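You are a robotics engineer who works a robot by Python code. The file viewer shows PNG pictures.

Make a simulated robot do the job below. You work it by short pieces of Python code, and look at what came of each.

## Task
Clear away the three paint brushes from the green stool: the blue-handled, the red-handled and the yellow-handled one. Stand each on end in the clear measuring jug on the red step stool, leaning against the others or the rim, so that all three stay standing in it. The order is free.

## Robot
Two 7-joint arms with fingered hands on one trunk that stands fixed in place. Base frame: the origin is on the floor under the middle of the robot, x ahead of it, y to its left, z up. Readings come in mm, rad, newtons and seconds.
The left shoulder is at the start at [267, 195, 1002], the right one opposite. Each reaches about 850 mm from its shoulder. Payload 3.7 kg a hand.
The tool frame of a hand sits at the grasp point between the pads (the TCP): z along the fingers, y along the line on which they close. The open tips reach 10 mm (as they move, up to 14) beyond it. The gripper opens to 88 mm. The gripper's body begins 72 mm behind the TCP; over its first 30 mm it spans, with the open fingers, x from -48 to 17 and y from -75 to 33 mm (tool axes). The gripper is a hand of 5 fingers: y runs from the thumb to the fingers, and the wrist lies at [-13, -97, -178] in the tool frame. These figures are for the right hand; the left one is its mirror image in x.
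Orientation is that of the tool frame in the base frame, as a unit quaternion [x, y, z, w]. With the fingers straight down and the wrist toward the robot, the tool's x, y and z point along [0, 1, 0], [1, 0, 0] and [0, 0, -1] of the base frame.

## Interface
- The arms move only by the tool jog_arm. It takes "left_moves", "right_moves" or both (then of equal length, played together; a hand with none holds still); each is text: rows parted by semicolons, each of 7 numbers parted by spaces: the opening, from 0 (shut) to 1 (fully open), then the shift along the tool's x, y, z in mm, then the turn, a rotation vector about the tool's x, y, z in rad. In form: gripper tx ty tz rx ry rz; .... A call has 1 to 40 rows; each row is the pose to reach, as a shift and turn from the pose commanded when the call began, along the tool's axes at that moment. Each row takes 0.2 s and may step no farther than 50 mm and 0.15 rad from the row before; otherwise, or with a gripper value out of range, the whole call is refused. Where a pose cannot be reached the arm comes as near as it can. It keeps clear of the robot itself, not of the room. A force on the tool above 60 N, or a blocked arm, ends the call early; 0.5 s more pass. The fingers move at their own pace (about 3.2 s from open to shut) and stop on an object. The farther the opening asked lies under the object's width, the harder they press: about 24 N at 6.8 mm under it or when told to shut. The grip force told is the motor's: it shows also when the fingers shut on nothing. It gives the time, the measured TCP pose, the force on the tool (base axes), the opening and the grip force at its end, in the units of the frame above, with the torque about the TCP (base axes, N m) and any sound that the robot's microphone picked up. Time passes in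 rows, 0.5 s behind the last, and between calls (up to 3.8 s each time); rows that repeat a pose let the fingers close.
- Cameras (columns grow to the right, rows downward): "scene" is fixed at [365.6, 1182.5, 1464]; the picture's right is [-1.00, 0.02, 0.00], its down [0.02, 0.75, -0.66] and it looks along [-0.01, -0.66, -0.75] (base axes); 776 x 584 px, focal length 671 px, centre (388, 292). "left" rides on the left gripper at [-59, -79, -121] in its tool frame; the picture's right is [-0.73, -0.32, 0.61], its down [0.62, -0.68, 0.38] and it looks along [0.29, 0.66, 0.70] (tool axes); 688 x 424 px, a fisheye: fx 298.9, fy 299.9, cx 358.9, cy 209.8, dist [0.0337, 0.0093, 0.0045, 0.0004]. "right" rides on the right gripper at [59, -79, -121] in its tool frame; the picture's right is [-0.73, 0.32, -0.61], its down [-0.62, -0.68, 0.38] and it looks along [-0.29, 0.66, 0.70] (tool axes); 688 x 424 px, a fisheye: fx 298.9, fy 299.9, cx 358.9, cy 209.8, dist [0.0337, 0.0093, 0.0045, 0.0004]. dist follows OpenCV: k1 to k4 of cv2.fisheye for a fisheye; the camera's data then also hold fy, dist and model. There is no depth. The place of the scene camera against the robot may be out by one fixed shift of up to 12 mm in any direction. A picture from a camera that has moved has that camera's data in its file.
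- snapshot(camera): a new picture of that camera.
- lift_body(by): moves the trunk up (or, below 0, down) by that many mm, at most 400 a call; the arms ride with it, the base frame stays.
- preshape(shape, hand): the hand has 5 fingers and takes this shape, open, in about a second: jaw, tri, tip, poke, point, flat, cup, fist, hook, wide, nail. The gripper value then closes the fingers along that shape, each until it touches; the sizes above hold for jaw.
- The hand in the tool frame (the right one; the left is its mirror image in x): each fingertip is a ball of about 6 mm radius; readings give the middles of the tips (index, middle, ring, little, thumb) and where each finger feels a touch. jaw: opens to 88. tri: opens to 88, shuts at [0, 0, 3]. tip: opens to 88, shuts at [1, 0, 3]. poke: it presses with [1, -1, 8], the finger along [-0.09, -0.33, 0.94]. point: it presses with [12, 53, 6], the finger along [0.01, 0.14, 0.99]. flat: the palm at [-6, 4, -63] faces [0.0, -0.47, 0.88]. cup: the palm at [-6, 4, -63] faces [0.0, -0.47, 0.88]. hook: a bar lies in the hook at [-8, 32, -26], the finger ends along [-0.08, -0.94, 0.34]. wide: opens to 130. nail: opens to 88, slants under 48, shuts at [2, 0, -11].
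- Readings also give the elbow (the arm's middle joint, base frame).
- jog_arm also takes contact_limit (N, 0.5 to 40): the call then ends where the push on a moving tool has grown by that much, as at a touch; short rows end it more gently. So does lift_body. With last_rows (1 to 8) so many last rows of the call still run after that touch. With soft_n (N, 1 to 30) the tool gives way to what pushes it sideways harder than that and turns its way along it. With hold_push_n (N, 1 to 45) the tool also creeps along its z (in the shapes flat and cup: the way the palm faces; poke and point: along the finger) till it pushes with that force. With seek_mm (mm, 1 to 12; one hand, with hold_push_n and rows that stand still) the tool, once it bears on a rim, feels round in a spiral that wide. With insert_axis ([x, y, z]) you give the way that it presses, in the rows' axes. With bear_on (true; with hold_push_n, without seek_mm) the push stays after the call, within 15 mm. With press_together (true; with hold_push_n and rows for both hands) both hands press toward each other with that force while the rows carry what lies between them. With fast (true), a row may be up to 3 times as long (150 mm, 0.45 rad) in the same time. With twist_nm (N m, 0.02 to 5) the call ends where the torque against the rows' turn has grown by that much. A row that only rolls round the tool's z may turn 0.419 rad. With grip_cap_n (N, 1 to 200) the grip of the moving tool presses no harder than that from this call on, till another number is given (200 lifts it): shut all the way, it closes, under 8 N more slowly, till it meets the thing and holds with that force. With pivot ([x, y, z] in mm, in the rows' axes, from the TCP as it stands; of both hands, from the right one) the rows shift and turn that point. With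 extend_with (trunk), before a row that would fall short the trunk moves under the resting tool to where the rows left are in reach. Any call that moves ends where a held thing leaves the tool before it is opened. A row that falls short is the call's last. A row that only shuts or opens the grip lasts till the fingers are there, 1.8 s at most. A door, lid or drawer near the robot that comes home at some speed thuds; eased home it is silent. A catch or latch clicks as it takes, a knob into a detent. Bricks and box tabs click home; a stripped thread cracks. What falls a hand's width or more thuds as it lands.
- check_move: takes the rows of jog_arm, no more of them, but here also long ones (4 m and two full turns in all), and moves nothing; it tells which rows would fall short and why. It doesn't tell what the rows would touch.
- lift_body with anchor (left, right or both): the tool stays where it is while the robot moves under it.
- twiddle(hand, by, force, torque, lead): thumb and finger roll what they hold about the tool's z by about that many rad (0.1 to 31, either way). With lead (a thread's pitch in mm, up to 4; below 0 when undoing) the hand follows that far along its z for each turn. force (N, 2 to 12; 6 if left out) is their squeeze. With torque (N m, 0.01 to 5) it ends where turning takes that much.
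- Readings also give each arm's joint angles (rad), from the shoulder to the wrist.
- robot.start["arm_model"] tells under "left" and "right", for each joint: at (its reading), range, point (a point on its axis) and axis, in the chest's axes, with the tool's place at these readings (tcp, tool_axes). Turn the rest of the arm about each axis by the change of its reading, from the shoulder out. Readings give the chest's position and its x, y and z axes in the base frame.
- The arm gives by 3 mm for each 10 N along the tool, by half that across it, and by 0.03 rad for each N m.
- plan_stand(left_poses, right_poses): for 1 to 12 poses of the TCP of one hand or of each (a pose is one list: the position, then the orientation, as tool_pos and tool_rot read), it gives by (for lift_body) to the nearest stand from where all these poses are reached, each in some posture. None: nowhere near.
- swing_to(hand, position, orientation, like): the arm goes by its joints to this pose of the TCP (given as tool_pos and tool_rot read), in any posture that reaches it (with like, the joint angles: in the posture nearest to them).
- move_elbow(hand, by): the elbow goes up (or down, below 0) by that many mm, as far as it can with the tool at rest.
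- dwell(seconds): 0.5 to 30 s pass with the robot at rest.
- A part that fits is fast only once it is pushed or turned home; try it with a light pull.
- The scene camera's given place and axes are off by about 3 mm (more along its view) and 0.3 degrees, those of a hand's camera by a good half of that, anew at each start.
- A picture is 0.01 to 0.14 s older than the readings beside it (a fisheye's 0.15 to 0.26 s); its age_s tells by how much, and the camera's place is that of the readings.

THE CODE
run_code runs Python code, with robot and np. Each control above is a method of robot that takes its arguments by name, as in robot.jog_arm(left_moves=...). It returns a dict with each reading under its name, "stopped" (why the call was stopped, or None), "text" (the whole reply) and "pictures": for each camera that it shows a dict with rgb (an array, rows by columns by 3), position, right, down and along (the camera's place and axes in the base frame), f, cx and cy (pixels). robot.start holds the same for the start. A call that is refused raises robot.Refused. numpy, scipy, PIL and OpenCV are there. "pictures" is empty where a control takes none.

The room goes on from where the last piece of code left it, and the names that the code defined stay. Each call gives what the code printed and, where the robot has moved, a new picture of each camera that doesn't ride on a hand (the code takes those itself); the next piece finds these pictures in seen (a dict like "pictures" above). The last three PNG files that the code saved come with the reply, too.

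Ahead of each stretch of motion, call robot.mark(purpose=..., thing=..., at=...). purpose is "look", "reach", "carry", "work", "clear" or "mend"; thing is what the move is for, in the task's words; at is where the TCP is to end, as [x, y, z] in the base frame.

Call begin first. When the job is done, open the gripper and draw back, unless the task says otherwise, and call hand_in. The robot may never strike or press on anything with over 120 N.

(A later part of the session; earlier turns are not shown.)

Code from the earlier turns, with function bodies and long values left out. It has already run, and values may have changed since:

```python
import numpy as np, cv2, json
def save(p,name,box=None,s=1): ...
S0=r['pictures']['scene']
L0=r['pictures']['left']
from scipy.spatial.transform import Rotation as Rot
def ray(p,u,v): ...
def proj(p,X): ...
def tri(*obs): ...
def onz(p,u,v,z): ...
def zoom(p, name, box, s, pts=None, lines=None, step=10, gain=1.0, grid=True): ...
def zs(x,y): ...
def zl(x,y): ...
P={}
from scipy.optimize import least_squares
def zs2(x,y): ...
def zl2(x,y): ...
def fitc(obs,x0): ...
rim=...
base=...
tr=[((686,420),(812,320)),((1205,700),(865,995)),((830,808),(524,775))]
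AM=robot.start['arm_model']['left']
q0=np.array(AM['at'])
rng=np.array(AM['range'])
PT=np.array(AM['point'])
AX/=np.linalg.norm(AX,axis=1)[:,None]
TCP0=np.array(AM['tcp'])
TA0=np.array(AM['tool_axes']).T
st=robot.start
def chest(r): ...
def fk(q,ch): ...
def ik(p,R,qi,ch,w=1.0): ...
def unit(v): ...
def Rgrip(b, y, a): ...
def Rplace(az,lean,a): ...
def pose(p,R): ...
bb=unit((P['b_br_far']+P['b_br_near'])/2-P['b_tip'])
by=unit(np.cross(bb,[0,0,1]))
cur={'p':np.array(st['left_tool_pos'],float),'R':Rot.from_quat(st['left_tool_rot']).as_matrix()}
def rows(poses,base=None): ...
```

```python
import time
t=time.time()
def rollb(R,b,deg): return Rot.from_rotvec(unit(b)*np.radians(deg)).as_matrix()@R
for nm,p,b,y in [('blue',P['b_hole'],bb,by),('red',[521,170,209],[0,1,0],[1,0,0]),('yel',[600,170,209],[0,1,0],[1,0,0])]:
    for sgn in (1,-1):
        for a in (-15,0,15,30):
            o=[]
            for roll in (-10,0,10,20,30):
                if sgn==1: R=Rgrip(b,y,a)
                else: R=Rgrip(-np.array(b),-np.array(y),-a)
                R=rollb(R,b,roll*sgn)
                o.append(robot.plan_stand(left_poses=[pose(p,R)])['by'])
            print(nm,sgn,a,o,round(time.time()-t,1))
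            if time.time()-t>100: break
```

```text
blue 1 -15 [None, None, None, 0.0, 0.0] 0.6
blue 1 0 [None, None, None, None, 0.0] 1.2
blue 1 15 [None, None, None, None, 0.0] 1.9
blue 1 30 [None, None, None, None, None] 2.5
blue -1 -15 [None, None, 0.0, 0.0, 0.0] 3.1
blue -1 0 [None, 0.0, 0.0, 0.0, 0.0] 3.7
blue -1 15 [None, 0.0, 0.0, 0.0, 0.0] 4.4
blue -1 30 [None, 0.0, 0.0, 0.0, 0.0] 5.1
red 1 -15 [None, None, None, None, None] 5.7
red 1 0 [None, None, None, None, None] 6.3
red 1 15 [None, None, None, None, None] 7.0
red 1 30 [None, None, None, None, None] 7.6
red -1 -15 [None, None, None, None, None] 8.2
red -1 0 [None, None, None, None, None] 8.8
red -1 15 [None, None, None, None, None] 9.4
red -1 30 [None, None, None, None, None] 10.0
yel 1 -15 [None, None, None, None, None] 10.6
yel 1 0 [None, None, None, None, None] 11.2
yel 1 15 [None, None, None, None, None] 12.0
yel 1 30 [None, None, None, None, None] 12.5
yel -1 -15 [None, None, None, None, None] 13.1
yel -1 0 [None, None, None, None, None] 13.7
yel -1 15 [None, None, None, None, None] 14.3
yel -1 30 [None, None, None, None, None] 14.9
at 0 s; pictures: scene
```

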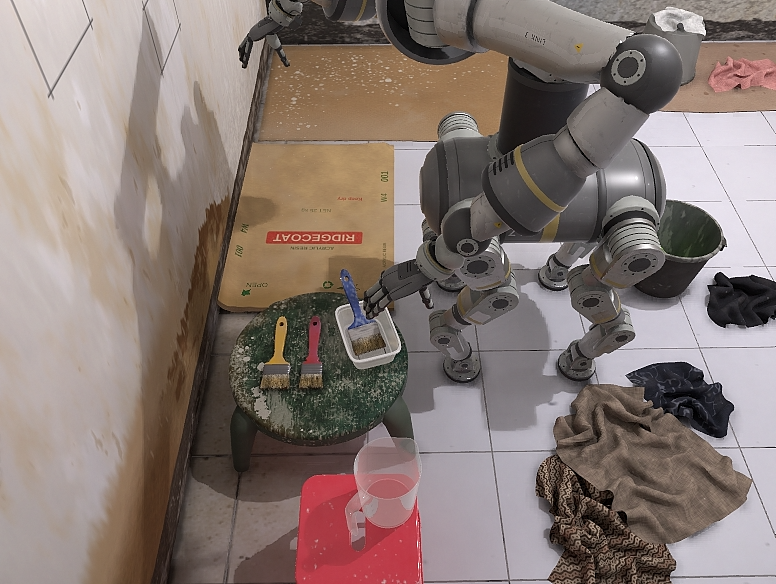

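```python
import re
def chk(p,R,g=1):
    t=robot.check_move(left_moves=rows([(g,p,R)]))['text'].split('\n')[0]
    return t.replace('left hand would fall short: row 1 (row 1: ','').replace('; with extend_with the robot looks for a place from which the rows are in reach','')
for nm,p,b,y in [('blue',P['b_hole'],bb,by),('red',[521,170,209],[0,1,0],[1,0,0]),('yel',[600,170,209],[0,1,0],[1,0,0])]:
    for sgn in (1,-1):
        for a in (0,15,30):
            for roll in ((-10,0,10) if sgn==1 else (0,)):
                if sgn==1: R=Rgrip(b,y,a)
                else: R=Rgrip(-np.array(b),-np.array(y),-a)
                R=rollb(R,b,roll*sgn)
                print(nm,sgn,a,roll,chk(p,R))
save(S0,'a.png',(370,0,730,400),3)
```

```text
blue 1 0 -10 the arm would meet the robot's body; short by 251.0 mm and 0.367 rad; no clear posture reaches the last pose from here; it does with the tool turned by [-0.157, 0.419, -0.262] rad about the base axes)
blue 1 0 0 the arm would meet the robot's body; short by 181.0 mm and 0.244 rad; no clear posture reaches the last pose from here; it does with the tool turned by [-0.157, 0.419, -0.262] rad about the base axes)
blue 1 0 10 the arm would meet the robot's body; short by 144.0 mm and 0.192 rad; no clear posture reaches the last pose from here; it does with the tool turned by [-0.087, 0.209, -0.14] rad about the base axes)
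blue 1 15 -10 the arm would meet the robot's body; short by 227.0 mm and 0.244 rad; no clear posture reaches the last pose from here; it does with the tool turned by [-0.192, 0.454, -0.14] rad about the base axes)
blue 1 15 0 the arm would meet the robot's body; short by 211.0 mm and 0.192 rad; no clear posture reaches the last pose from here; it does with the tool turned by [-0.175, 0.471, -0.14] rad about the base axes)
blue 1 15 10 the arm would meet the robot's body; short by 187.0 mm and 0.157 rad; no clear posture reaches the last pose from here; it does with the tool turned by [-0.07, 0.244, -0.07] rad about the base axes)
blue 1 30 -10 the arm would meet the robot's body; short by 244.0 mm and 0.244 rad; no clear posture reaches the last pose from here; it does with the tool turned by [-0.227, 0.471, -0.017] rad about the base axes)
blue 1 30 0 the arm would meet the robot's body; short by 226.0 mm and 0.157 rad; no clear posture reaches the last pose from here; it does with the tool turned by [-0.087, 0.244, 0.0] rad about the base axes)
blue 1 30 10 the arm would meet the robot's body; short by 196.0 mm and 0.122 rad; no clear posture reaches the last pose from here; it does with the tool turned by [-0.07, 0.244, 0.0] rad about the base axes)
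blue -1 0 0 every row is in reach
blue -1 15 0 every row is in reach
blue -1 30 0 every row is in reach
red 1 0 -10 the arm would meet the robot's body; short by 166.0 mm and 0.052 rad; no clear posture reaches the last pose from here)
red 1 0 0 the arm would meet the robot's body; short by 116.0 mm and 0.0 rad; another posture of the arm reaches the last pose)
red 1 0 10 every row is in reach
red 1 15 -10 the arm would meet the robot's body; short by 202.0 mm and 0.122 rad; no clear posture reaches the last pose from here)
red 1 15 0 the arm would meet the robot's body; short by 188.0 mm and 0.087 rad; another posture of the arm reaches the last pose)
red 1 15 10 every row is in reach
red 1 30 -10 the arm would meet the robot's body; short by 238.0 mm and 0.244 rad; no clear posture reaches the last pose from here)
red 1 30 0 the arm would meet the robot's body; short by 226.0 mm and 0.227 rad; no clear posture reaches the last pose from here)
red 1 30 10 the arm would meet the robot's body; short by 214.0 mm and 0.209 rad; no clear posture reaches the last pose from here)
red -1 0 0 the arm is stretched; short by 75.0 mm and 0.454 rad; no clear posture reaches the last pose from here)
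red -1 15 0 the arm is stretched; short by 83.0 mm and 0.489 rad; no clear posture reaches the last pose from here)
red -1 30 0 the arm is stretched; short by 100.0 mm and 0.611 rad; no clear posture reaches the last pose from here)
yel 1 0 -10 the arm would meet the robot's body; short by 114.0 mm and 0.035 rad; no clear posture reaches the last pose from here)
yel 1 0 0 the arm is stretched; short by 20.0 mm and 0.0 rad; no clear posture reaches the last pose from here)
yel 1 0 10 the arm is stretched; short by 18.0 mm and 0.0 rad; no clear posture reaches the last pose from here)
yel 1 15 -10 the arm is stretched; short by 33.0 mm and 0.017 rad; no clear posture reaches the last pose from here)
yel 1 15 0 the arm is stretched; short by 24.0 mm and 0.017 rad; no clear posture reaches the last pose from here)
yel 1 15 10 the arm is stretched; short by 22.0 mm and 0.017 rad; no clear posture reaches the last pose from here)
yel 1 30 -10 the arm would meet the robot's body; short by 229.0 mm and 0.227 rad; no clear posture reaches the last pose from here)
yel 1 30 0 the arm is stretched; short by 41.0 mm and 0.035 rad; no clear posture reaches the last pose from here)
yel 1 30 10 the arm is stretched; short by 39.0 mm and 0.035 rad; no clear posture reaches the last pose from here)
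yel -1 0 0 the arm is stretched; short by 121.0 mm and 0.681 rad; no clear posture reaches the last pose from here)
yel -1 15 0 the arm is stretched; short by 126.0 mm and 0.698 rad; no clear posture reaches the last pose from here)
yel -1 30 0 the arm is stretched; short by 140.0 mm and 0.785 rad; no clear posture reaches the last pose from here)
at 0 s; pictures: scene, a.png
```

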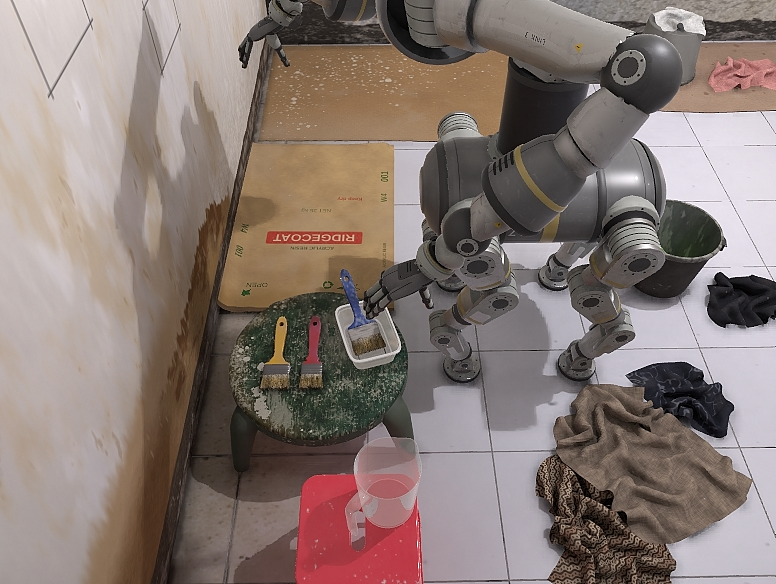

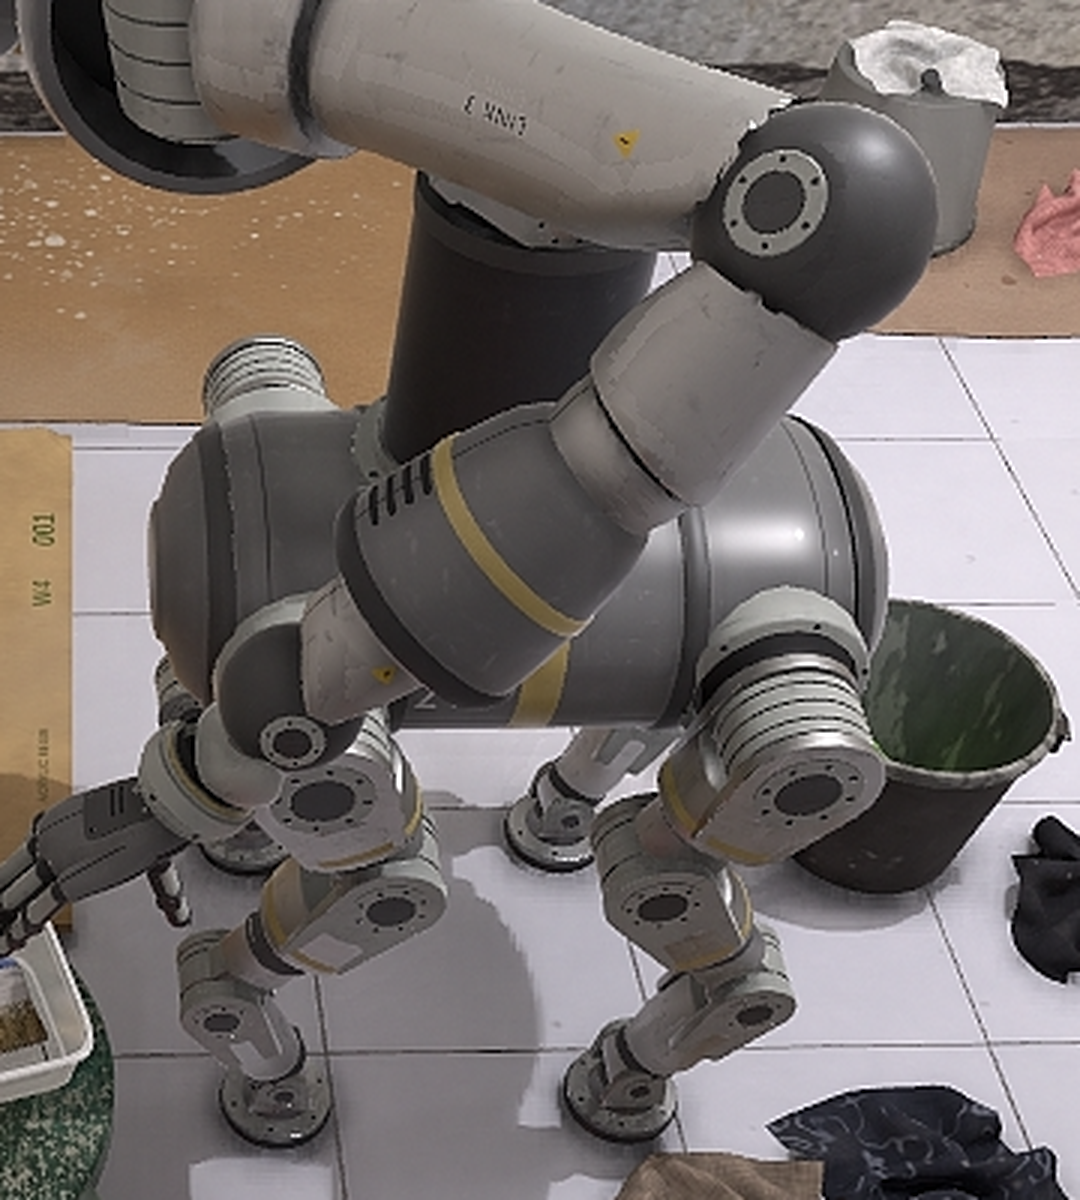

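```python
robot.mark(purpose='reach',thing='blue-handled paint brush',at=[442,105,292])
r=robot.lift_body(by=-34);print(r['text']);last=r
cur={'p':np.array(r['left_tool_pos'],float),'R':Rot.from_quat(r['left_tool_rot']).as_matrix()}
CH=chest(r);print(fk(np.array(r['left_joint angles']),CH))
L1=robot.snapshot(camera='left')['pictures']['left']
for nm,p,b,y in [('blue',P['b_hole'],bb,by),('red',[521,170,209],[0,1,0],[1,0,0]),('yel',[600,170,209],[0,1,0],[1,0,0])]:
    for sgn in (1,-1):
        for a in (0,15,30):
            for roll in ((0,10) if sgn==1 else (0,)):
                if sgn==1: R=Rgrip(b,y,a)
                else: R=Rgrip(-np.array(b),-np.array(y),-a)
                R=rollb(R,b,roll*sgn)
                print(nm,sgn,a,roll,chk(p,R))
```

```text
time: 1.1
left_tool_pos: [331.7, 448.6, 574.0]
left_tool_rot: [0.707, 0.707, -0.002, 0.0]
left_wrist_force: [-0.5, 0.2, 0.4]
left_ft_torque: [-0.01, -0.01, 0.01]
left_gripper_width: 87.8
left_grip_force: 0.0
left_shape: jaw
left_fingertips: [[-5.4, 49.5, 1.6], [9.7, 49.6, 3.6], [23.6, 49.9, 1.4], [35.7, 48.3, -15.9], [0.3, -49.6, 1.3]]
left_joint angles: [-0.883, 0.763, 0.724, 2.185, 0.787, -0.031, 0.211]
left_elbow: [59.4, 440.1, 998.7]
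right_tool_pos: [628.8, -286.9, 597.1]
right_tool_rot: [0.707, 0.707, -0.001, -0.001]
right_wrist_force: [0.2, 0.0, -0.1]
right_ft_torque: [-0.02, 0.0, 0.02]
right_gripper_width: 87.7
right_grip_force: 0.1
right_shape: jaw
right_fingertips: [[5.0, 49.3, 1.2], [-9.5, 49.4, 3.0], [-22.9, 50.2, 0.4], [-36.2, 47.6, -15.9], [-0.2, -49.7, 1.0]]
right_joint angles: [0.688, 0.649, 0.017, 2.236, 0.428, -1.274, 0.389]
right_elbow: [247.2, -396.3, 705.6]
trunk travel left (down, up): [0.0, 416.0]
chest position: [270.9, -0.2, 985.9]
chest axes: [[0.5991, -0.0001, -0.8007], [0.0, 1.0, -0.0001], [0.8007, 0.0001, 0.5991]]
(array([331.64660354, 449.47135261, 572.99166737]), array([[ 8.17893488e-04,  1.00000063e+00, -4.88475860e-03],
       [ 9.99999699e-01, -8.06275410e-04, -1.23319005e-04],
       [-2.84183095e-05, -4.88468810e-03, -1.00000099e+00]]), array([[ 282.882     ,  124.798     ,  969.8735    ],
       [ 282.882     ,  194.798     ,  969.8665    ],
       [ 212.8052054 ,  263.74330765,  987.01853228],
       [  57.21952501,  439.15897593, 1002.0298316 ],
       [ 105.77731857,  463.6526173 ,  914.87146621],
       [ 235.66197407,  462.14046978,  751.24040478],
       [ 268.58673838,  462.11245979,  707.21218638]]))
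blue 1 0 0 the arm would meet the robot's body; short by 177.0 mm and 0.244 rad; no clear posture reaches the last pose from here; it does with the tool turned by [-0.157, 0.419, -0.262] rad about the base axes)
blue 1 0 10 the arm would meet the robot's body; short by 126.0 mm and 0.175 rad; no clear posture reaches the last pose from here; it does with the tool turned by [-0.087, 0.209, -0.14] rad about the base axes)
blue 1 15 0 the arm would meet the robot's body; short by 204.0 mm and 0.192 rad; no clear posture reaches the last pose from here; it does with the tool turned by [-0.175, 0.471, -0.14] rad about the base axes)
blue 1 15 10 the arm would meet the robot's body; short by 186.0 mm and 0.175 rad; no clear posture reaches the last pose from here; it does with the tool turned by [-0.07, 0.244, -0.07] rad about the base axes)
blue 1 30 0 the arm would meet the robot's body; short by 224.0 mm and 0.175 rad; no clear posture reaches the last pose from here; it does with the tool turned by [-0.087, 0.244, 0.0] rad about the base axes)
blue 1 30 10 the arm would meet the robot's body; short by 204.0 mm and 0.14 rad; no clear posture reaches the last pose from here; it does with the tool turned by [-0.07, 0.244, 0.0] rad about the base axes)
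blue -1 0 0 every row is in reach
blue -1 15 0 every row is in reach
blue -1 30 0 every row is in reach
red 1 0 0 the arm would meet the robot's body; short by 86.0 mm and 0.0 rad; another posture of the arm reaches the last pose)
red 1 0 10 every row is in reach
red 1 15 0 the arm would meet the robot's body; short by 162.0 mm and 0.087 rad; no clear posture reaches the last pose from here; it does with the tool turned by [-0.192, 0.175, 0.052] rad about the base axes)
red 1 15 10 every row is in reach
red 1 30 0 the arm would meet the robot's body; short by 211.0 mm and 0.227 rad; another posture of the arm reaches the last pose)
red 1 30 10 the arm would meet the robot's body; short by 172.0 mm and 0.192 rad; another posture of the arm reaches the last pose)
red -1 0 0 the arm is stretched; short by 38.0 mm and 0.244 rad; no clear posture reaches the last pose from here)
red -1 15 0 the arm is stretched; short by 48.0 mm and 0.297 rad; no clear posture reaches the last pose from here)
red -1 30 0 the arm is stretched; short by 68.0 mm and 0.419 rad; no clear posture reaches the last pose from here)
yel 1 0 0 every row is in reach
yel 1 0 10 every row is in reach
yel 1 15 0 every row is in reach
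yel 1 15 10 every row is in reach
yel 1 30 0 the arm is stretched; short by 8.0 mm and 0.0 rad; no clear posture reaches the last pose from here)
yel 1 30 10 the arm is stretched; short by 5.0 mm and 0.0 rad; no clear posture reaches the last pose from here)
yel -1 0 0 the arm is stretched; short by 85.0 mm and 0.506 rad; no clear posture reaches the last pose from here)
yel -1 15 0 the arm is stretched; short by 92.0 mm and 0.541 rad; no clear posture reaches the last pose from here)
yel -1 30 0 the arm is stretched; short by 109.0 mm and 0.628 rad; no clear posture reaches the last pose from here)
at 1 s; pictures: scene
```

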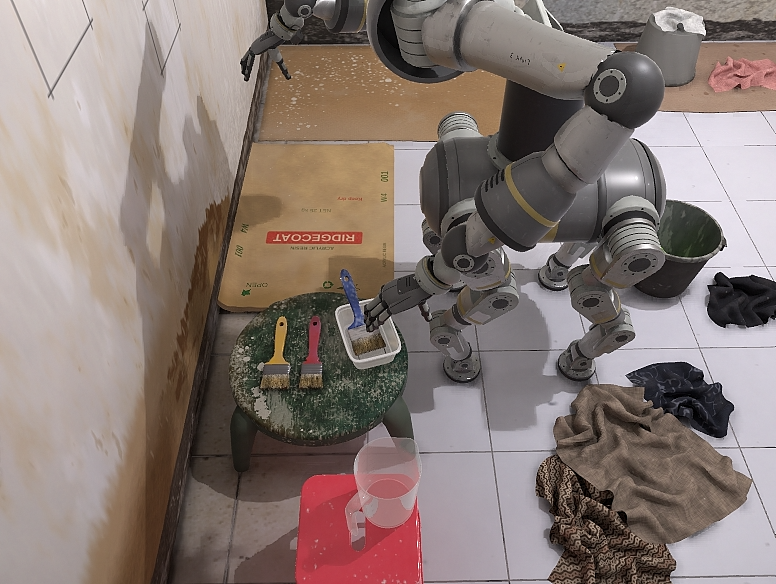

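```python
from scipy.interpolate import PchipInterpolator, CubicSpline
from scipy.spatial.transform import RotationSpline, Slerp
def path(wps,start=None,g0=None,vmax=42,wmax=0.13,ease=(2,3)):
    # wps: list of (g,p,R); flowing path through them
    s=start or cur
    G=[s.get('g',1) if g0 is None else g0]+[w[0] for w in wps];Pp=[s['p']]+[np.array(w[1],float) for w in wps];Rr=[s['R']]+[w[2] for w in wps]
    d=[max(np.linalg.norm(Pp[i+1]-Pp[i])/vmax,Rot.from_matrix(Rr[i].T@Rr[i+1]).magnitude()/wmax,1e-3) for i in range(len(wps))]
    t=np.r_[0,np.cumsum(d)]
    fp=PchipInterpolator(t,np.array(Pp))
    Q=Rot.from_matrix(np.array(Rr)).as_quat()
    for i in range(1,len(Q)):
        if Q[i]@Q[i-1]<0:Q[i]*=-1
    fq=PchipInterpolator(t,Q)
    u=np.linspace(0,t[-1],600);pp=fp(u);rr=Rot.from_quat(fq(u))
    c=np.r_[0,np.cumsum(np.maximum(np.linalg.norm(np.diff(pp,axis=0),axis=1)/vmax,(rr[:-1].inv()*rr[1:]).magnitude()/wmax))]
    n=1
    while True:
        w=np.array([min(1,(i+1)/(ease[0]+1),(n-i)/(ease[1]+1)) for i in range(n)])
        if w.sum()>=c[-1]:break
        n+=1
    uu=np.interp(np.cumsum(w)/w.sum()*c[-1],c,u);uu[-1]=t[-1]
    return [(float(np.interp(x,t,G)),fp(x),Rot.from_quat(fq(x)).as_matrix()) for x in uu]
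def sim(ps,q=None,show=True):
    q=np.array(last['left_joint angles']) if q is None else q
    for g,p,R in ps:
        q,e=ik(p,R,q,CH)
        if show:
            pts=fk(q,CH)[2];print(np.round(p),q.round(2),round(e,1),'el',pts[3].round(),'wr',pts[5].round())
    return q
def RgripB(b,y,a): return Rgrip(-np.array(b),-np.array(y),-a)
def byplace(az,lean):
    az=np.radians(az);h=np.array([np.cos(az),np.sin(az),0]);y=np.array([-np.sin(az),np.cos(az),0]);l=np.radians(lean)
    return -np.cos(l)*np.array([0,0,1.])-np.sin(l)*h,y,h
cur['g']=1.0
aB=20
RB=RgripB(bb,by,aB);pB=P['b_hole']+8*bb
pre=pB-70*RB[:,2]
Rmid=Rot.from_euler('z',-85,degrees=True).as_matrix()@cur['R']
p1=path([(0.75,[440,250,490],Rmid),(0.6,pre,RB)])
print(len(p1));q=sim(p1)
print(robot.check_move(left_moves=rows(p1))['text'])
p2=path([(0.6,pB,RB)],start=dict(p=pre,R=RB));q=sim(p2,q)
J=np.array([355.5,632,0])
b,y,h=byplace(60,0);RP=RgripB(b,y,aB)
b2,y2,h2=byplace(-20,-30)
print(b2,y2)
b2,y2,h2=byplace(-45,35)
p3=path([(0,[440,150,420],RgripB(b2,y2,aB)),(0,[430,400,590],RgripB(*byplace(15,5)[:2],aB)),(0,J+[0,0,590],RP)],start=dict(p=pB,R=RB));print(len(p3));q=sim(p3,q)
p4=path([(0,J+45*h+[0,0,405],RgripB(*byplace(60,12)[:2],aB))],start=dict(p=p3[-1][1],R=RP));q=sim(p4,q)
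allp=p1[2::3]+p2[-1:]+p3[1::2]+p4[1::2]+p4[-1:]
print(len(allp),robot.check_move(left_moves=rows(allp))['text'])
```

```text
25
[336. 443. 573.] [-0.9   0.79  0.72  2.19  0.78 -0.02  0.2 ] 0.0 el [  63.  444. 1003.] wr [240. 460. 751.]
[344. 432. 570.] [-0.91  0.84  0.72  2.2   0.76 -0.01  0.18] 0.0 el [  76.  455. 1003.] wr [250. 457. 748.]
[356. 415. 566.] [-0.93  0.92  0.72  2.21  0.73  0.    0.16] 0.0 el [  97.  471. 1001.] wr [266. 452. 744.]
[369. 399. 560.] [-0.95  1.    0.73  2.21  0.71  0.01  0.13] 0.0 el [121. 486. 998.] wr [284. 446. 739.]
[381. 382. 555.] [-0.97  1.09  0.74  2.21  0.69  0.01  0.11] 0.0 el [147. 499. 993.] wr [302. 439. 733.]
[392. 365. 549.] [-1.01  1.19  0.76  2.21  0.66  0.01  0.09] 0.0 el [176. 511. 987.] wr [321. 432. 727.]
[403. 348. 542.] [-1.06  1.28  0.8   2.2   0.64  0.01  0.07] 0.0 el [208. 520. 980.] wr [341. 423. 720.]
[413. 331. 534.] [-1.15  1.38  0.89  2.19  0.56  0.    0.12] 0.7 el [240. 526. 972.] wr [361. 412. 712.]
[422. 314. 526.] [-0.98  1.44  0.76  2.18  1.61 -0.08 -0.99] 0.2 el [255. 528. 957.] wr [381. 402. 704.]
[430. 297. 518.] [-0.98  1.54  0.75  2.16  1.65 -0.1  -1.07] 0.0 el [284. 528. 946.] wr [399. 390. 696.]
[435. 281. 509.] [-0.98  1.63  0.76  2.14  1.67 -0.13 -1.13] 0.0 el [313. 526. 936.] wr [417. 376. 687.]
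[439. 265. 499.] [-1.    1.72  0.77  2.11  1.69 -0.15 -1.19] 0.0 el [341. 521. 925.] wr [432. 362. 677.]
[440. 249. 489.] [-1.01  1.81  0.78  2.08  1.7  -0.18 -1.25] 0.0 el [366. 514. 914.] wr [445. 346. 667.]
[440. 234. 479.] [-1.04  1.89  0.79  2.06  1.72 -0.22 -1.32] 0.0 el [390. 504. 903.] wr [457. 330. 657.]
[440. 219. 468.] [-1.06  1.97  0.81  2.02  1.74 -0.25 -1.4 ] 0.0 el [410. 493. 890.] wr [467. 314. 646.]
[440. 206. 456.] [-1.1   2.04  0.83  1.98  1.76 -0.29 -1.48] 0.0 el [428. 481. 877.] wr [477. 297. 634.]
[440. 192. 444.] [-1.13  2.12  0.86  1.94  1.78 -0.33 -1.57] 0.0 el [443. 468. 863.] wr [485. 281. 621.]
[439. 180. 432.] [-1.15  2.19  0.87  1.89  1.8  -0.37 -1.67] 0.0 el [458. 453. 850.] wr [493. 265. 608.]
[439. 168. 419.] [-1.15  2.27  0.85  1.84  1.85 -0.38 -1.78] 0.0 el [475. 435. 840.] wr [500. 248. 595.]
[439. 157. 406.] [-1.15  2.35  0.82  1.79  1.89 -0.4  -1.89] 0.0 el [491. 416. 830.] wr [505. 232. 582.]
[438. 146. 393.] [-1.15  2.44  0.79  1.73  1.95 -0.41 -2.01] 0.0 el [506. 395. 821.] wr [510. 216. 569.]
[437. 136. 380.] [-1.15  2.52  0.75  1.67  2.   -0.43 -2.12] 0.0 el [519. 372. 813.] wr [514. 200. 557.]
[436. 129. 370.] [-1.15  2.57  0.73  1.64  2.02 -0.43 -2.2 ] 3.7 el [525. 359. 809.] wr [516. 191. 550.]
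[436. 124. 364.] [-1.15  2.57  0.73  1.65  1.98 -0.44 -2.22] 12.4 el [525. 359. 809.] wr [515. 190. 551.]
[436. 122. 361.] [-1.15  2.57  0.73  1.65  1.97 -0.44 -2.24] 16.7 el [525. 359. 809.] wr [514. 190. 551.]
left hand would fall short: row 23, 24, 25 (row 23: joint 1, 2 at its end (1 is at the shoulder); short by 4.0 mm and 0.017 rad; another posture of the arm reaches the last pose; with extend_with the robot looks for a place from which the rows are in reach)
left fingertips at the last pose, as now bent (base frame): [[389.0, 111.0, 356.0], [393.0, 97.0, 358.0], [397.0, 85.0, 364.0], [402.0, 76.0, 382.0], [483.0, 141.0, 359.0]]
[437. 120. 348.] [-1.15  2.57  0.71  1.64  2.   -0.41 -2.28] 28.0 el [525. 360. 809.] wr [513. 195. 548.]
[438. 115. 321.] [-1.15  2.57  0.68  1.62  2.07 -0.36 -2.36] 51.2 el [524. 360. 808.] wr [510. 204. 542.]
[440. 112. 302.] [-1.15  2.57  0.67  1.61  2.12 -0.34 -2.42] 68.9 el [524. 361. 808.] wr [509. 210. 539.]
[440. 110. 292.] [-1.15  2.57  0.66  1.61  2.15 -0.32 -2.45] 77.9 el [524. 361. 808.] wr [508. 213. 538.]
[ 0.46984631 -0.17101007 -0.8660254 ] [0.34202014 0.93969262 0.        ]
23
[440. 111. 301.] [-1.15  2.57  0.65  1.61  2.21 -0.31 -2.5 ] 67.9 el [524. 361. 808.] wr [507. 213. 537.]
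[440. 113. 319.] [-1.15  2.57  0.64  1.61  2.38 -0.27 -2.65] 47.7 el [523. 361. 808.] wr [503. 215. 537.]
[440. 120. 347.] [-1.15  2.57  0.62  1.62  2.76 -0.22 -3.  ] 17.9 el [523. 362. 808.] wr [496. 220. 535.]
[440. 129. 374.] [-1.15  2.47  0.66  1.71  2.72 -0.17 -3.  ] 13.6 el [510. 386. 816.] wr [484. 230. 551.]
[440. 140. 401.] [-1.15  2.33  0.71  1.83  2.65 -0.12 -3.  ] 19.2 el [483. 424. 832.] wr [469. 251. 576.]
[440. 153. 426.] [-1.15  2.19  0.75  1.94  2.6  -0.08 -3.  ] 26.3 el [455. 455. 849.] wr [452. 270. 601.]
[440. 170. 450.] [-1.15  2.05  0.78  2.04  2.55 -0.03 -3.  ] 33.9 el [422. 481. 868.] wr [435. 288. 627.]
[439. 190. 475.] [-0.93  2.23  0.25  1.99  1.36  0.65 -1.76] 0.0 el [475. 454. 883.] wr [392. 332. 611.]
[439. 213. 498.] [-0.89  2.1   0.2   2.04  1.33  0.72 -1.8 ] 0.0 el [444. 479. 898.] wr [368. 353. 627.]
[438. 239. 520.] [-0.83  1.98  0.14  2.07  1.28  0.79 -1.82] 0.0 el [410. 499. 915.] wr [345. 372. 641.]
[437. 266. 540.] [-0.74  1.86  0.03  2.09  1.24  0.86 -1.82] 0.0 el [376. 514. 931.] wr [323. 389. 653.]
[436. 295. 558.] [-0.58  1.82 -0.16  2.1   1.24  0.99 -1.82] 0.0 el [361. 519. 945.] wr [302. 406. 664.]
[434. 326. 573.] [-0.49  1.83 -0.33  2.09  1.29  1.16 -1.82] 0.0 el [362. 519. 954.] wr [284. 421. 671.]
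[432. 359. 585.] [-0.43  1.83 -0.44  2.06  1.34  1.31 -1.8 ] 0.0 el [361. 520. 959.] wr [269. 436. 676.]
[430. 394. 590.] [-0.41  1.82 -0.51  2.03  1.4   1.42 -1.75] 0.0 el [356. 521. 960.] wr [256. 451. 677.]
[426. 429. 590.] [-0.39  1.8  -0.55  1.98  1.47  1.5  -1.68] 0.0 el [347. 523. 960.] wr [245. 465. 674.]
[418. 465. 590.] [-0.38  1.77 -0.58  1.93  1.54  1.56 -1.62] 0.0 el [337. 524. 958.] wr [232. 478. 672.]
[406. 502. 590.] [-0.37  1.74 -0.61  1.88  1.63  1.62 -1.55] 0.0 el [326. 526. 956.] wr [220. 491. 669.]
[393. 539. 590.] [-0.36  1.71 -0.63  1.82  1.72  1.66 -1.48] 0.0 el [317. 527. 954.] wr [208. 504. 666.]
[378. 576. 590.] [-0.36  1.68 -0.64  1.77  1.82  1.68 -1.4 ] 0.0 el [309. 528. 952.] wr [199. 517. 664.]
[367. 604. 590.] [-0.35  1.67 -0.65  1.73  1.91  1.68 -1.34] 0.0 el [304. 528. 951.] wr [193. 528. 663.]
[359. 623. 590.] [-0.35  1.66 -0.66  1.7   1.97  1.67 -1.3 ] 0.0 el [302. 528. 951.] wr [191. 536. 663.]
[356. 632. 590.] [-0.35  1.66 -0.66  1.69  1.99  1.66 -1.28] 0.0 el [301. 528. 951.] wr [190. 539. 663.]
[357. 634. 579.] [-0.33  1.62 -0.63  1.65  1.96  1.6  -1.28] 0.0 el [289. 528. 946.] wr [192. 543. 653.]
[360. 639. 556.] [-0.27  1.53 -0.59  1.57  1.89  1.48 -1.28] 0.0 el [263. 527. 935.] wr [196. 549. 635.]
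[364. 646. 523.] [-0.13  1.4  -0.59  1.44  1.77  1.3  -1.24] 0.0 el [232. 520. 912.] wr [201. 559. 607.]
[368. 653. 489.] [ 0.02  1.29 -0.61  1.3   1.65  1.17 -1.18] 0.0 el [211. 509. 883.] wr [207. 569. 580.]
[372. 660. 455.] [ 0.18  1.18 -0.66  1.14  1.52  1.06 -1.08] 0.0 el [203. 496. 849.] wr [213. 579. 552.]
[375. 666. 430.] [ 0.3   1.11 -0.71  0.99  1.41  1.01 -0.98] 0.0 el [204. 484. 821.] wr [218. 587. 531.]
[377. 669. 413.] [ 0.39  1.05 -0.75  0.87  1.34  0.99 -0.9 ] 0.0 el [208. 474. 802.] wr [221. 592. 517.]
[378. 671. 405.] [ 0.44  1.02 -0.78  0.8   1.3   0.98 -0.86] 0.0 el [211. 468. 791.] wr [222. 595. 510.]
25 left hand would fall short: row 8, 9, 10, 11 (row 8: joint 1, 2 at its end (1 is at the shoulder); short by 12.0 mm and 0.087 rad; another posture of the arm reaches the last pose; with extend_with the robot looks for a place from which the rows are in reach)
left fingertips at the last pose, as now bent (base frame): [[420.0, 647.0, 400.0], [425.0, 654.0, 411.0], [428.0, 658.0, 425.0], [423.0, 653.0, 444.0], [335.0, 698.0, 404.0]]
at 1 s; pictures: scene
```

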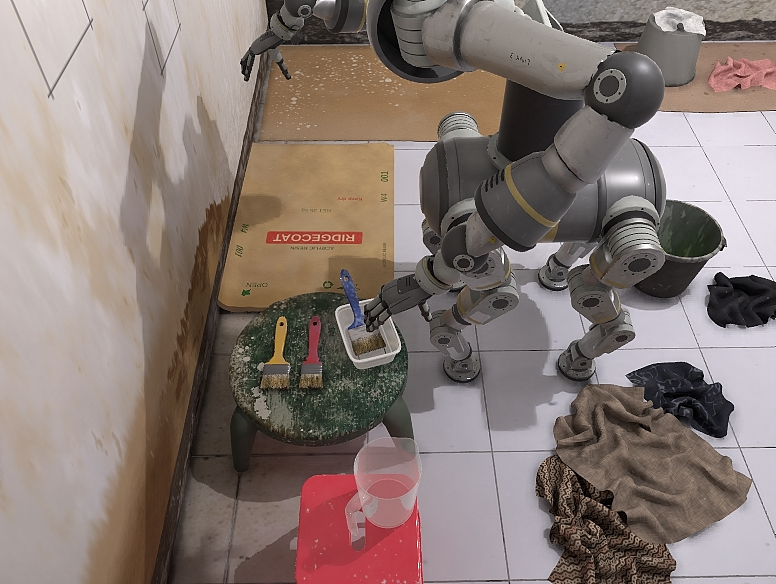

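```python
def ik3(p,R,q3,seed):
    def f(q):
        a,B,_=fk(q,CH);return np.r_[a-p,200*Rot.from_matrix(B@R.T).as_rotvec(),100*(q[2]-q3)]
    s=least_squares(f,np.clip(seed,rng[:,0]+1e-3,rng[:,1]-1e-3),bounds=(rng[:,0],rng[:,1]))
    return s.x,np.linalg.norm(s.fun)
def postures(p,R,q3s=(-1.5,-1,-.5,0,.5,1,1.5)):
    for q3 in q3s:
        got=[]
        for w in ([0,.5,0],[0,-.5,0],[1.5,.5,-1.5],[-1.5,-.5,1.5],[1.5,-.5,-1.5],[-1.5,.5,1.5]):
            q,e=ik3(np.array(p,float),R,q3,np.r_[0.4,0.5,q3,1,w])
            if e<0.5 and not any(np.abs(q-g).max()<0.05 for g in got):
                got.append(q);pts=fk(q,CH)[2];print('  ',q.round(2),'el',pts[3].round(),'wr',pts[5].round())
print('blue');postures(pB,RB,(-1.5,-1,-.5,0,.5))
print('blue place');postures(p4[-1][1],p4[-1][2],(-1.5,-1,-.5,0,.5))
print('red');postures([521,170,209],Rgrip([0,1,0],[1,0,0],12),(-1.5,-1,-.5,0))
print('yel');postures([600,170,209],Rgrip([0,1,0],[1,0,0],12),(-1.5,-1,-.5,0))
print('place');postures(J+[10,20,410],Rplace(50,12,12),(-1.5,-1,-.5,0))
```

```text
blue
   [ 1.34  0.54 -1.5   1.24 -1.67  0.96  0.8 ] el [404. 339. 694.] wr [523. 164. 469.]
   [ 1.34  0.54 -1.5   1.24  1.47 -0.96 -2.34] el [404. 339. 694.] wr [523. 164. 469.]
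   [ 1.07  0.46 -1.    1.24 -1.99  1.22  0.72] el [342. 319. 665.] wr [523. 164. 469.]
   [ 1.07  0.46 -1.    1.24  1.15 -1.22 -2.42] el [342. 319. 665.] wr [523. 164. 469.]
   [ 0.86  0.25 -0.5   1.24 -2.37  1.47  0.54] el [288. 263. 643.] wr [523. 164. 469.]
   [ 0.86  0.25 -0.5   1.24  0.78 -1.47 -2.6 ] el [288. 263. 643.] wr [523. 164. 469.]
   [ 0.78 -0.07 -0.    1.24 -2.84  1.65  0.24] el [265. 173. 637.] wr [523. 164. 469.]
   [ 0.78 -0.07 -0.    1.24  0.3  -1.65 -2.9 ] el [264. 173. 637.] wr [523. 164. 469.]
blue place
   [ 0.76  1.1  -1.5   0.8   1.73  1.17 -0.87] el [255. 477. 793.] wr [222. 595. 510.]
   [ 0.76  1.1  -1.5   0.81 -1.41 -1.17  2.27] el [255. 477. 794.] wr [222. 595. 510.]
   [ 0.53  1.06 -1.    0.8   1.45  1.04 -0.87] el [225. 473. 793.] wr [222. 595. 510.]
   [ 0.52  1.06 -1.    0.81 -1.69 -1.04  2.27] el [225. 473. 794.] wr [222. 595. 510.]
   [ 0.35  0.96 -0.5   0.8   1.07  0.9  -0.82] el [193. 458. 785.] wr [222. 595. 510.]
   [ 0.34  0.96 -0.5   0.81 -2.07 -0.9   2.32] el [193. 458. 785.] wr [222. 595. 510.]
   [ 0.28  0.78 -0.    0.8   0.51  0.76 -0.63] el [164. 429. 764.] wr [222. 595. 510.]
   [ 0.28  0.78 -0.    0.81 -2.63 -0.76  2.51] el [163. 429. 764.] wr [222. 595. 510.]
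   [ 0.35  0.57  0.5   0.8  -0.28  0.73 -0.29] el [155. 387. 728.] wr [222. 595. 510.]
red
   [ 1.14  0.35 -1.5   0.89  2.52  0.8  -1.24] el [352. 279. 654.] wr [424. 145. 386.]
   [ 1.14  0.35 -1.5   0.89 -0.62 -0.8   1.91] el [352. 279. 654.] wr [424. 145. 386.]
   [ 0.94  0.28 -1.    0.89  2.27  0.66 -1.47] el [302. 263. 643.] wr [424. 145. 386.]
   [ 0.94  0.28 -1.    0.89 -0.87 -0.66  1.67] el [302. 263. 643.] wr [424. 145. 386.]
   [ 0.79  0.13 -0.5   0.89  2.    0.46 -1.7 ] el [264. 223. 637.] wr [424. 145. 386.]
   [ 0.79  0.13 -0.5   0.89 -1.14 -0.46  1.44] el [263. 223. 637.] wr [424. 145. 386.]
   [ 0.74 -0.09  0.    0.89 -1.44 -0.23  1.24] el [249. 165. 639.] wr [424. 145. 386.]
   [ 0.74 -0.09  0.    0.89  1.7   0.23 -1.9 ] el [249. 165. 639.] wr [424. 145. 386.]
yel
   [ 1.27  0.23 -1.5   0.64  2.6   0.64 -1.27] el [395. 241. 658.] wr [503. 145. 386.]
   [ 1.27  0.23 -1.5   0.64 -0.54 -0.64  1.87] el [395. 241. 658.] wr [503. 145. 386.]
   [ 1.12  0.18 -1.    0.64 -0.81 -0.54  1.64] el [363. 230. 647.] wr [503. 145. 386.]
   [ 1.12  0.18 -1.    0.64  2.33  0.54 -1.5 ] el [363. 230. 647.] wr [503. 145. 386.]
   [ 1.02  0.07 -0.5   0.64 -1.11 -0.4   1.43] el [339. 203. 641.] wr [503. 145. 386.]
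   [ 1.02  0.07 -0.5   0.64  2.03  0.4  -1.71] el [339. 203. 641.] wr [503. 145. 386.]
   [ 0.98 -0.08 -0.    0.64 -1.46 -0.24  1.28] el [330. 167. 640.] wr [503. 145. 386.]
   [ 0.98 -0.08  0.    0.64  1.68  0.24 -1.86] el [330. 167. 640.] wr [503. 145. 386.]
place
   [ 0.98  1.05 -1.5   1.16 -0.   -1.36 -1.96] el [296. 468. 777.] wr [332. 461. 471.]
   [ 0.7   1.   -1.    1.16 -0.21 -1.34 -2.13] el [252. 460. 769.] wr [332. 461. 471.]
   [ 0.47  0.85 -0.5   1.16  2.67  1.27  0.8 ] el [205. 435. 751.] wr [332. 461. 471.]
   [ 0.47  0.85 -0.5   1.16 -0.47 -1.27 -2.34] el [205. 435. 751.] wr [332. 461. 471.]
   [0.38 0.59 0.   1.16 2.34 1.09 0.55] el [165. 379. 717.] wr [332. 461. 471.]
at 1 s; pictures: none, as the robot has not moved
```

```python
aB=12
RB=RgripB(bb,by,aB);pB=P['b_hole']+8*bb
pre=pB-65*RB[:,2]
qpre,e=ik3(pre,RB,-1.0,np.array([1.07,0.46,-1,1.24,1.15,-1.22,-2.42]));print(qpre,e)
def jpath(qa,qb,n=12,bt=None):
    out=[]
    for s in np.linspace(0,1,n+1)[1:]:
        q=qa+(qb-qa)*s;p,R,pts=fk(q,CH);out.append((1,p,Rot.from_matrix(R).as_matrix()))
        print(round(s,2),p.round(),'z',R[:,2].round(2),'el',pts[3].round(),'wr',pts[5].round(),'' if bt is None else ('brush end',(p+R@bt).round()))
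    return out
jp=jpath(np.array(last['left_joint angles']),qpre)
sim(jp)
up=pB-70*bb+[0,0,50]
qup,e=ik(up,RB,qpre,CH);print(qup,e)
RP=RgripB(*byplace(50,3)[:2],aB)
qov,e=ik3(J+[10,10,590],RP,-0.8,np.array([0,1.4,-0.8,1.6,1.8,1.6,-1.2]));print(qov,e)
jp=jpath(qup,qov,bt=RB.T@(bb*175))
```

```text
[ 1.02163258  0.6845069  -1.          1.55911215  1.28969226 -1.17548692
 -2.42297195] 2.0394638321234114e-13
0.08 [319. 437. 532.] z [-0.07  0.05 -1.  ] el [ 51. 435. 964.] wr [236. 450. 717.] 
0.17 [312. 415. 493.] z [-0.12  0.08 -0.99] el [ 51. 431. 925.] wr [242. 434. 682.] 
0.25 [311. 384. 457.] z [-0.16  0.09 -0.98] el [ 57. 426. 886.] wr [254. 414. 649.] 
0.33 [315. 348. 425.] z [-0.17  0.11 -0.98] el [ 69. 422. 849.] wr [272. 391. 618.] 
0.42 [324. 309. 399.] z [-0.15  0.11 -0.98] el [ 88. 417. 814.] wr [295. 366. 591.] 
0.5 [337. 269. 379.] z [-0.12  0.11 -0.99] el [111. 412. 783.] wr [322. 339. 569.] 
0.58 [352. 231. 365.] z [-0.06  0.08 -0.99] el [140. 407. 755.] wr [351. 313. 551.] 
0.67 [368. 197. 356.] z [ 0.01  0.04 -1.  ] el [172. 402. 733.] wr [381. 286. 538.] 
0.75 [384. 169. 351.] z [ 0.07 -0.03 -1.  ] el [208. 398. 715.] wr [413. 262. 529.] 
0.83 [400. 147. 349.] z [ 0.12 -0.12 -0.99] el [246. 393. 704.] wr [444. 240. 524.] 
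0.92 [416. 134. 350.] z [ 0.14 -0.21 -0.97] el [285. 389. 698.] wr [476. 221. 523.] 
1.0 [433. 130. 353.] z [ 0.11 -0.3  -0.95] el [325. 386. 699.] wr [507. 207. 526.] 
[319. 437. 532.] [-0.74  0.78  0.58  2.13  0.69 -0.11  0.14] 0.0 el [ 55. 439. 967.] wr [236. 450. 717.]
[312. 415. 493.] [-0.61  0.82  0.42  2.08  0.61 -0.17  0.08] 0.0 el [ 65. 446. 935.] wr [242. 434. 682.]
[311. 384. 457.] [-0.46  0.89  0.23  2.03  0.55 -0.21  0.01] 0.0 el [ 86. 457. 904.] wr [254. 414. 649.]
[315. 348. 425.] [-0.27  0.97 -0.01  1.98  0.53 -0.23 -0.07] 0.0 el [119. 470. 874.] wr [272. 391. 618.]
[324. 309. 399.] [-0.01  1.05 -0.31  1.92  0.58 -0.25 -0.2 ] 0.0 el [160. 479. 845.] wr [295. 366. 591.]
[337. 269. 379.] [ 0.32  1.09 -0.66  1.87  0.72 -0.26 -0.46] 0.0 el [204. 481. 816.] wr [322. 339. 569.]
[352. 231. 365.] [ 0.6   1.06 -0.94  1.82  0.97 -0.31 -0.85] 0.0 el [241. 473. 790.] wr [351. 313. 551.]
[368. 197. 356.] [ 0.78  0.99 -1.07  1.77  1.19 -0.42 -1.26] 0.0 el [266. 459. 766.] wr [381. 286. 538.]
[384. 169. 351.] [ 0.89  0.92 -1.13  1.72  1.31 -0.56 -1.6 ] 0.0 el [288. 443. 746.] wr [413. 262. 529.]
[400. 147. 349.] [ 1.    0.85 -1.17  1.66  1.37 -0.72 -1.88] 0.0 el [311. 427. 731.] wr [444. 240. 524.]
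[416. 134. 350.] [ 1.09  0.79 -1.22  1.61  1.4  -0.87 -2.14] 0.0 el [335. 412. 721.] wr [476. 221. 523.]
[433. 130. 353.] [ 1.19  0.74 -1.26  1.56  1.42 -1.03 -2.39] 0.0 el [360. 399. 717.] wr [507. 207. 526.]
[ 1.11136695  0.53851534 -1.03448384  1.57689779  1.21305442 -1.24865382
 -2.24567941] 0.0021327497468465574
[-0.13715612  1.5630472  -0.8         1.50685114  1.77583064  1.63951345
 -1.29295613] 3.5142433471128387e-13
0.08 [443.  80. 352.] z [ 0.18 -0.26 -0.95] el [321. 368. 687.] wr [497. 174. 524.] ('brush end', array([354., 202., 263.]))
0.17 [427. 117. 331.] z [ 0.24 -0.18 -0.95] el [292. 392. 701.] wr [455. 217. 505.] ('brush end', array([309., 214., 244.]))
0.25 [411. 164. 315.] z [ 0.28 -0.08 -0.96] el [267. 415. 719.] wr [411. 261. 494.] ('brush end', array([273., 232., 231.]))
0.33 [395. 219. 308.] z [ 0.32  0.04 -0.95] el [246. 436. 741.] wr [369. 303. 491.] ('brush end', array([248., 258., 221.]))
0.42 [380. 281. 309.] z [ 0.34  0.18 -0.92] el [230. 455. 766.] wr [328. 345. 495.] ('brush end', array([232., 294., 217.]))
0.5 [366. 348. 322.] z [ 0.36  0.31 -0.88] el [220. 472. 794.] wr [290. 385. 506.] ('brush end', array([224., 339., 219.]))
0.58 [354. 414. 345.] z [ 0.38  0.44 -0.81] el [215. 487. 822.] wr [257. 423. 523.] ('brush end', array([226., 392., 228.]))
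0.67 [346. 478. 380.] z [ 0.41  0.55 -0.73] el [216. 500. 850.] wr [229. 459. 545.] ('brush end', array([236., 449., 246.]))
0.75 [343. 535. 424.] z [ 0.44  0.64 -0.62] el [223. 510. 877.] wr [208. 492. 569.] ('brush end', array([255., 507., 275.]))
0.83 [345. 583. 476.] z [ 0.49  0.71 -0.51] el [235. 518. 902.] wr [193. 523. 596.] ('brush end', array([283., 561., 314.]))
0.92 [353. 619. 532.] z [ 0.55  0.74 -0.39] el [251. 524. 923.] wr [185. 551. 623.] ('brush end', array([318., 605., 361.]))
1.0 [365. 642. 590.] z [ 0.62  0.74 -0.26] el [272. 527. 940.] wr [183. 575. 648.] ('brush end', array([360., 635., 415.]))
at 1 s; pictures: none, as the robot has not moved
```

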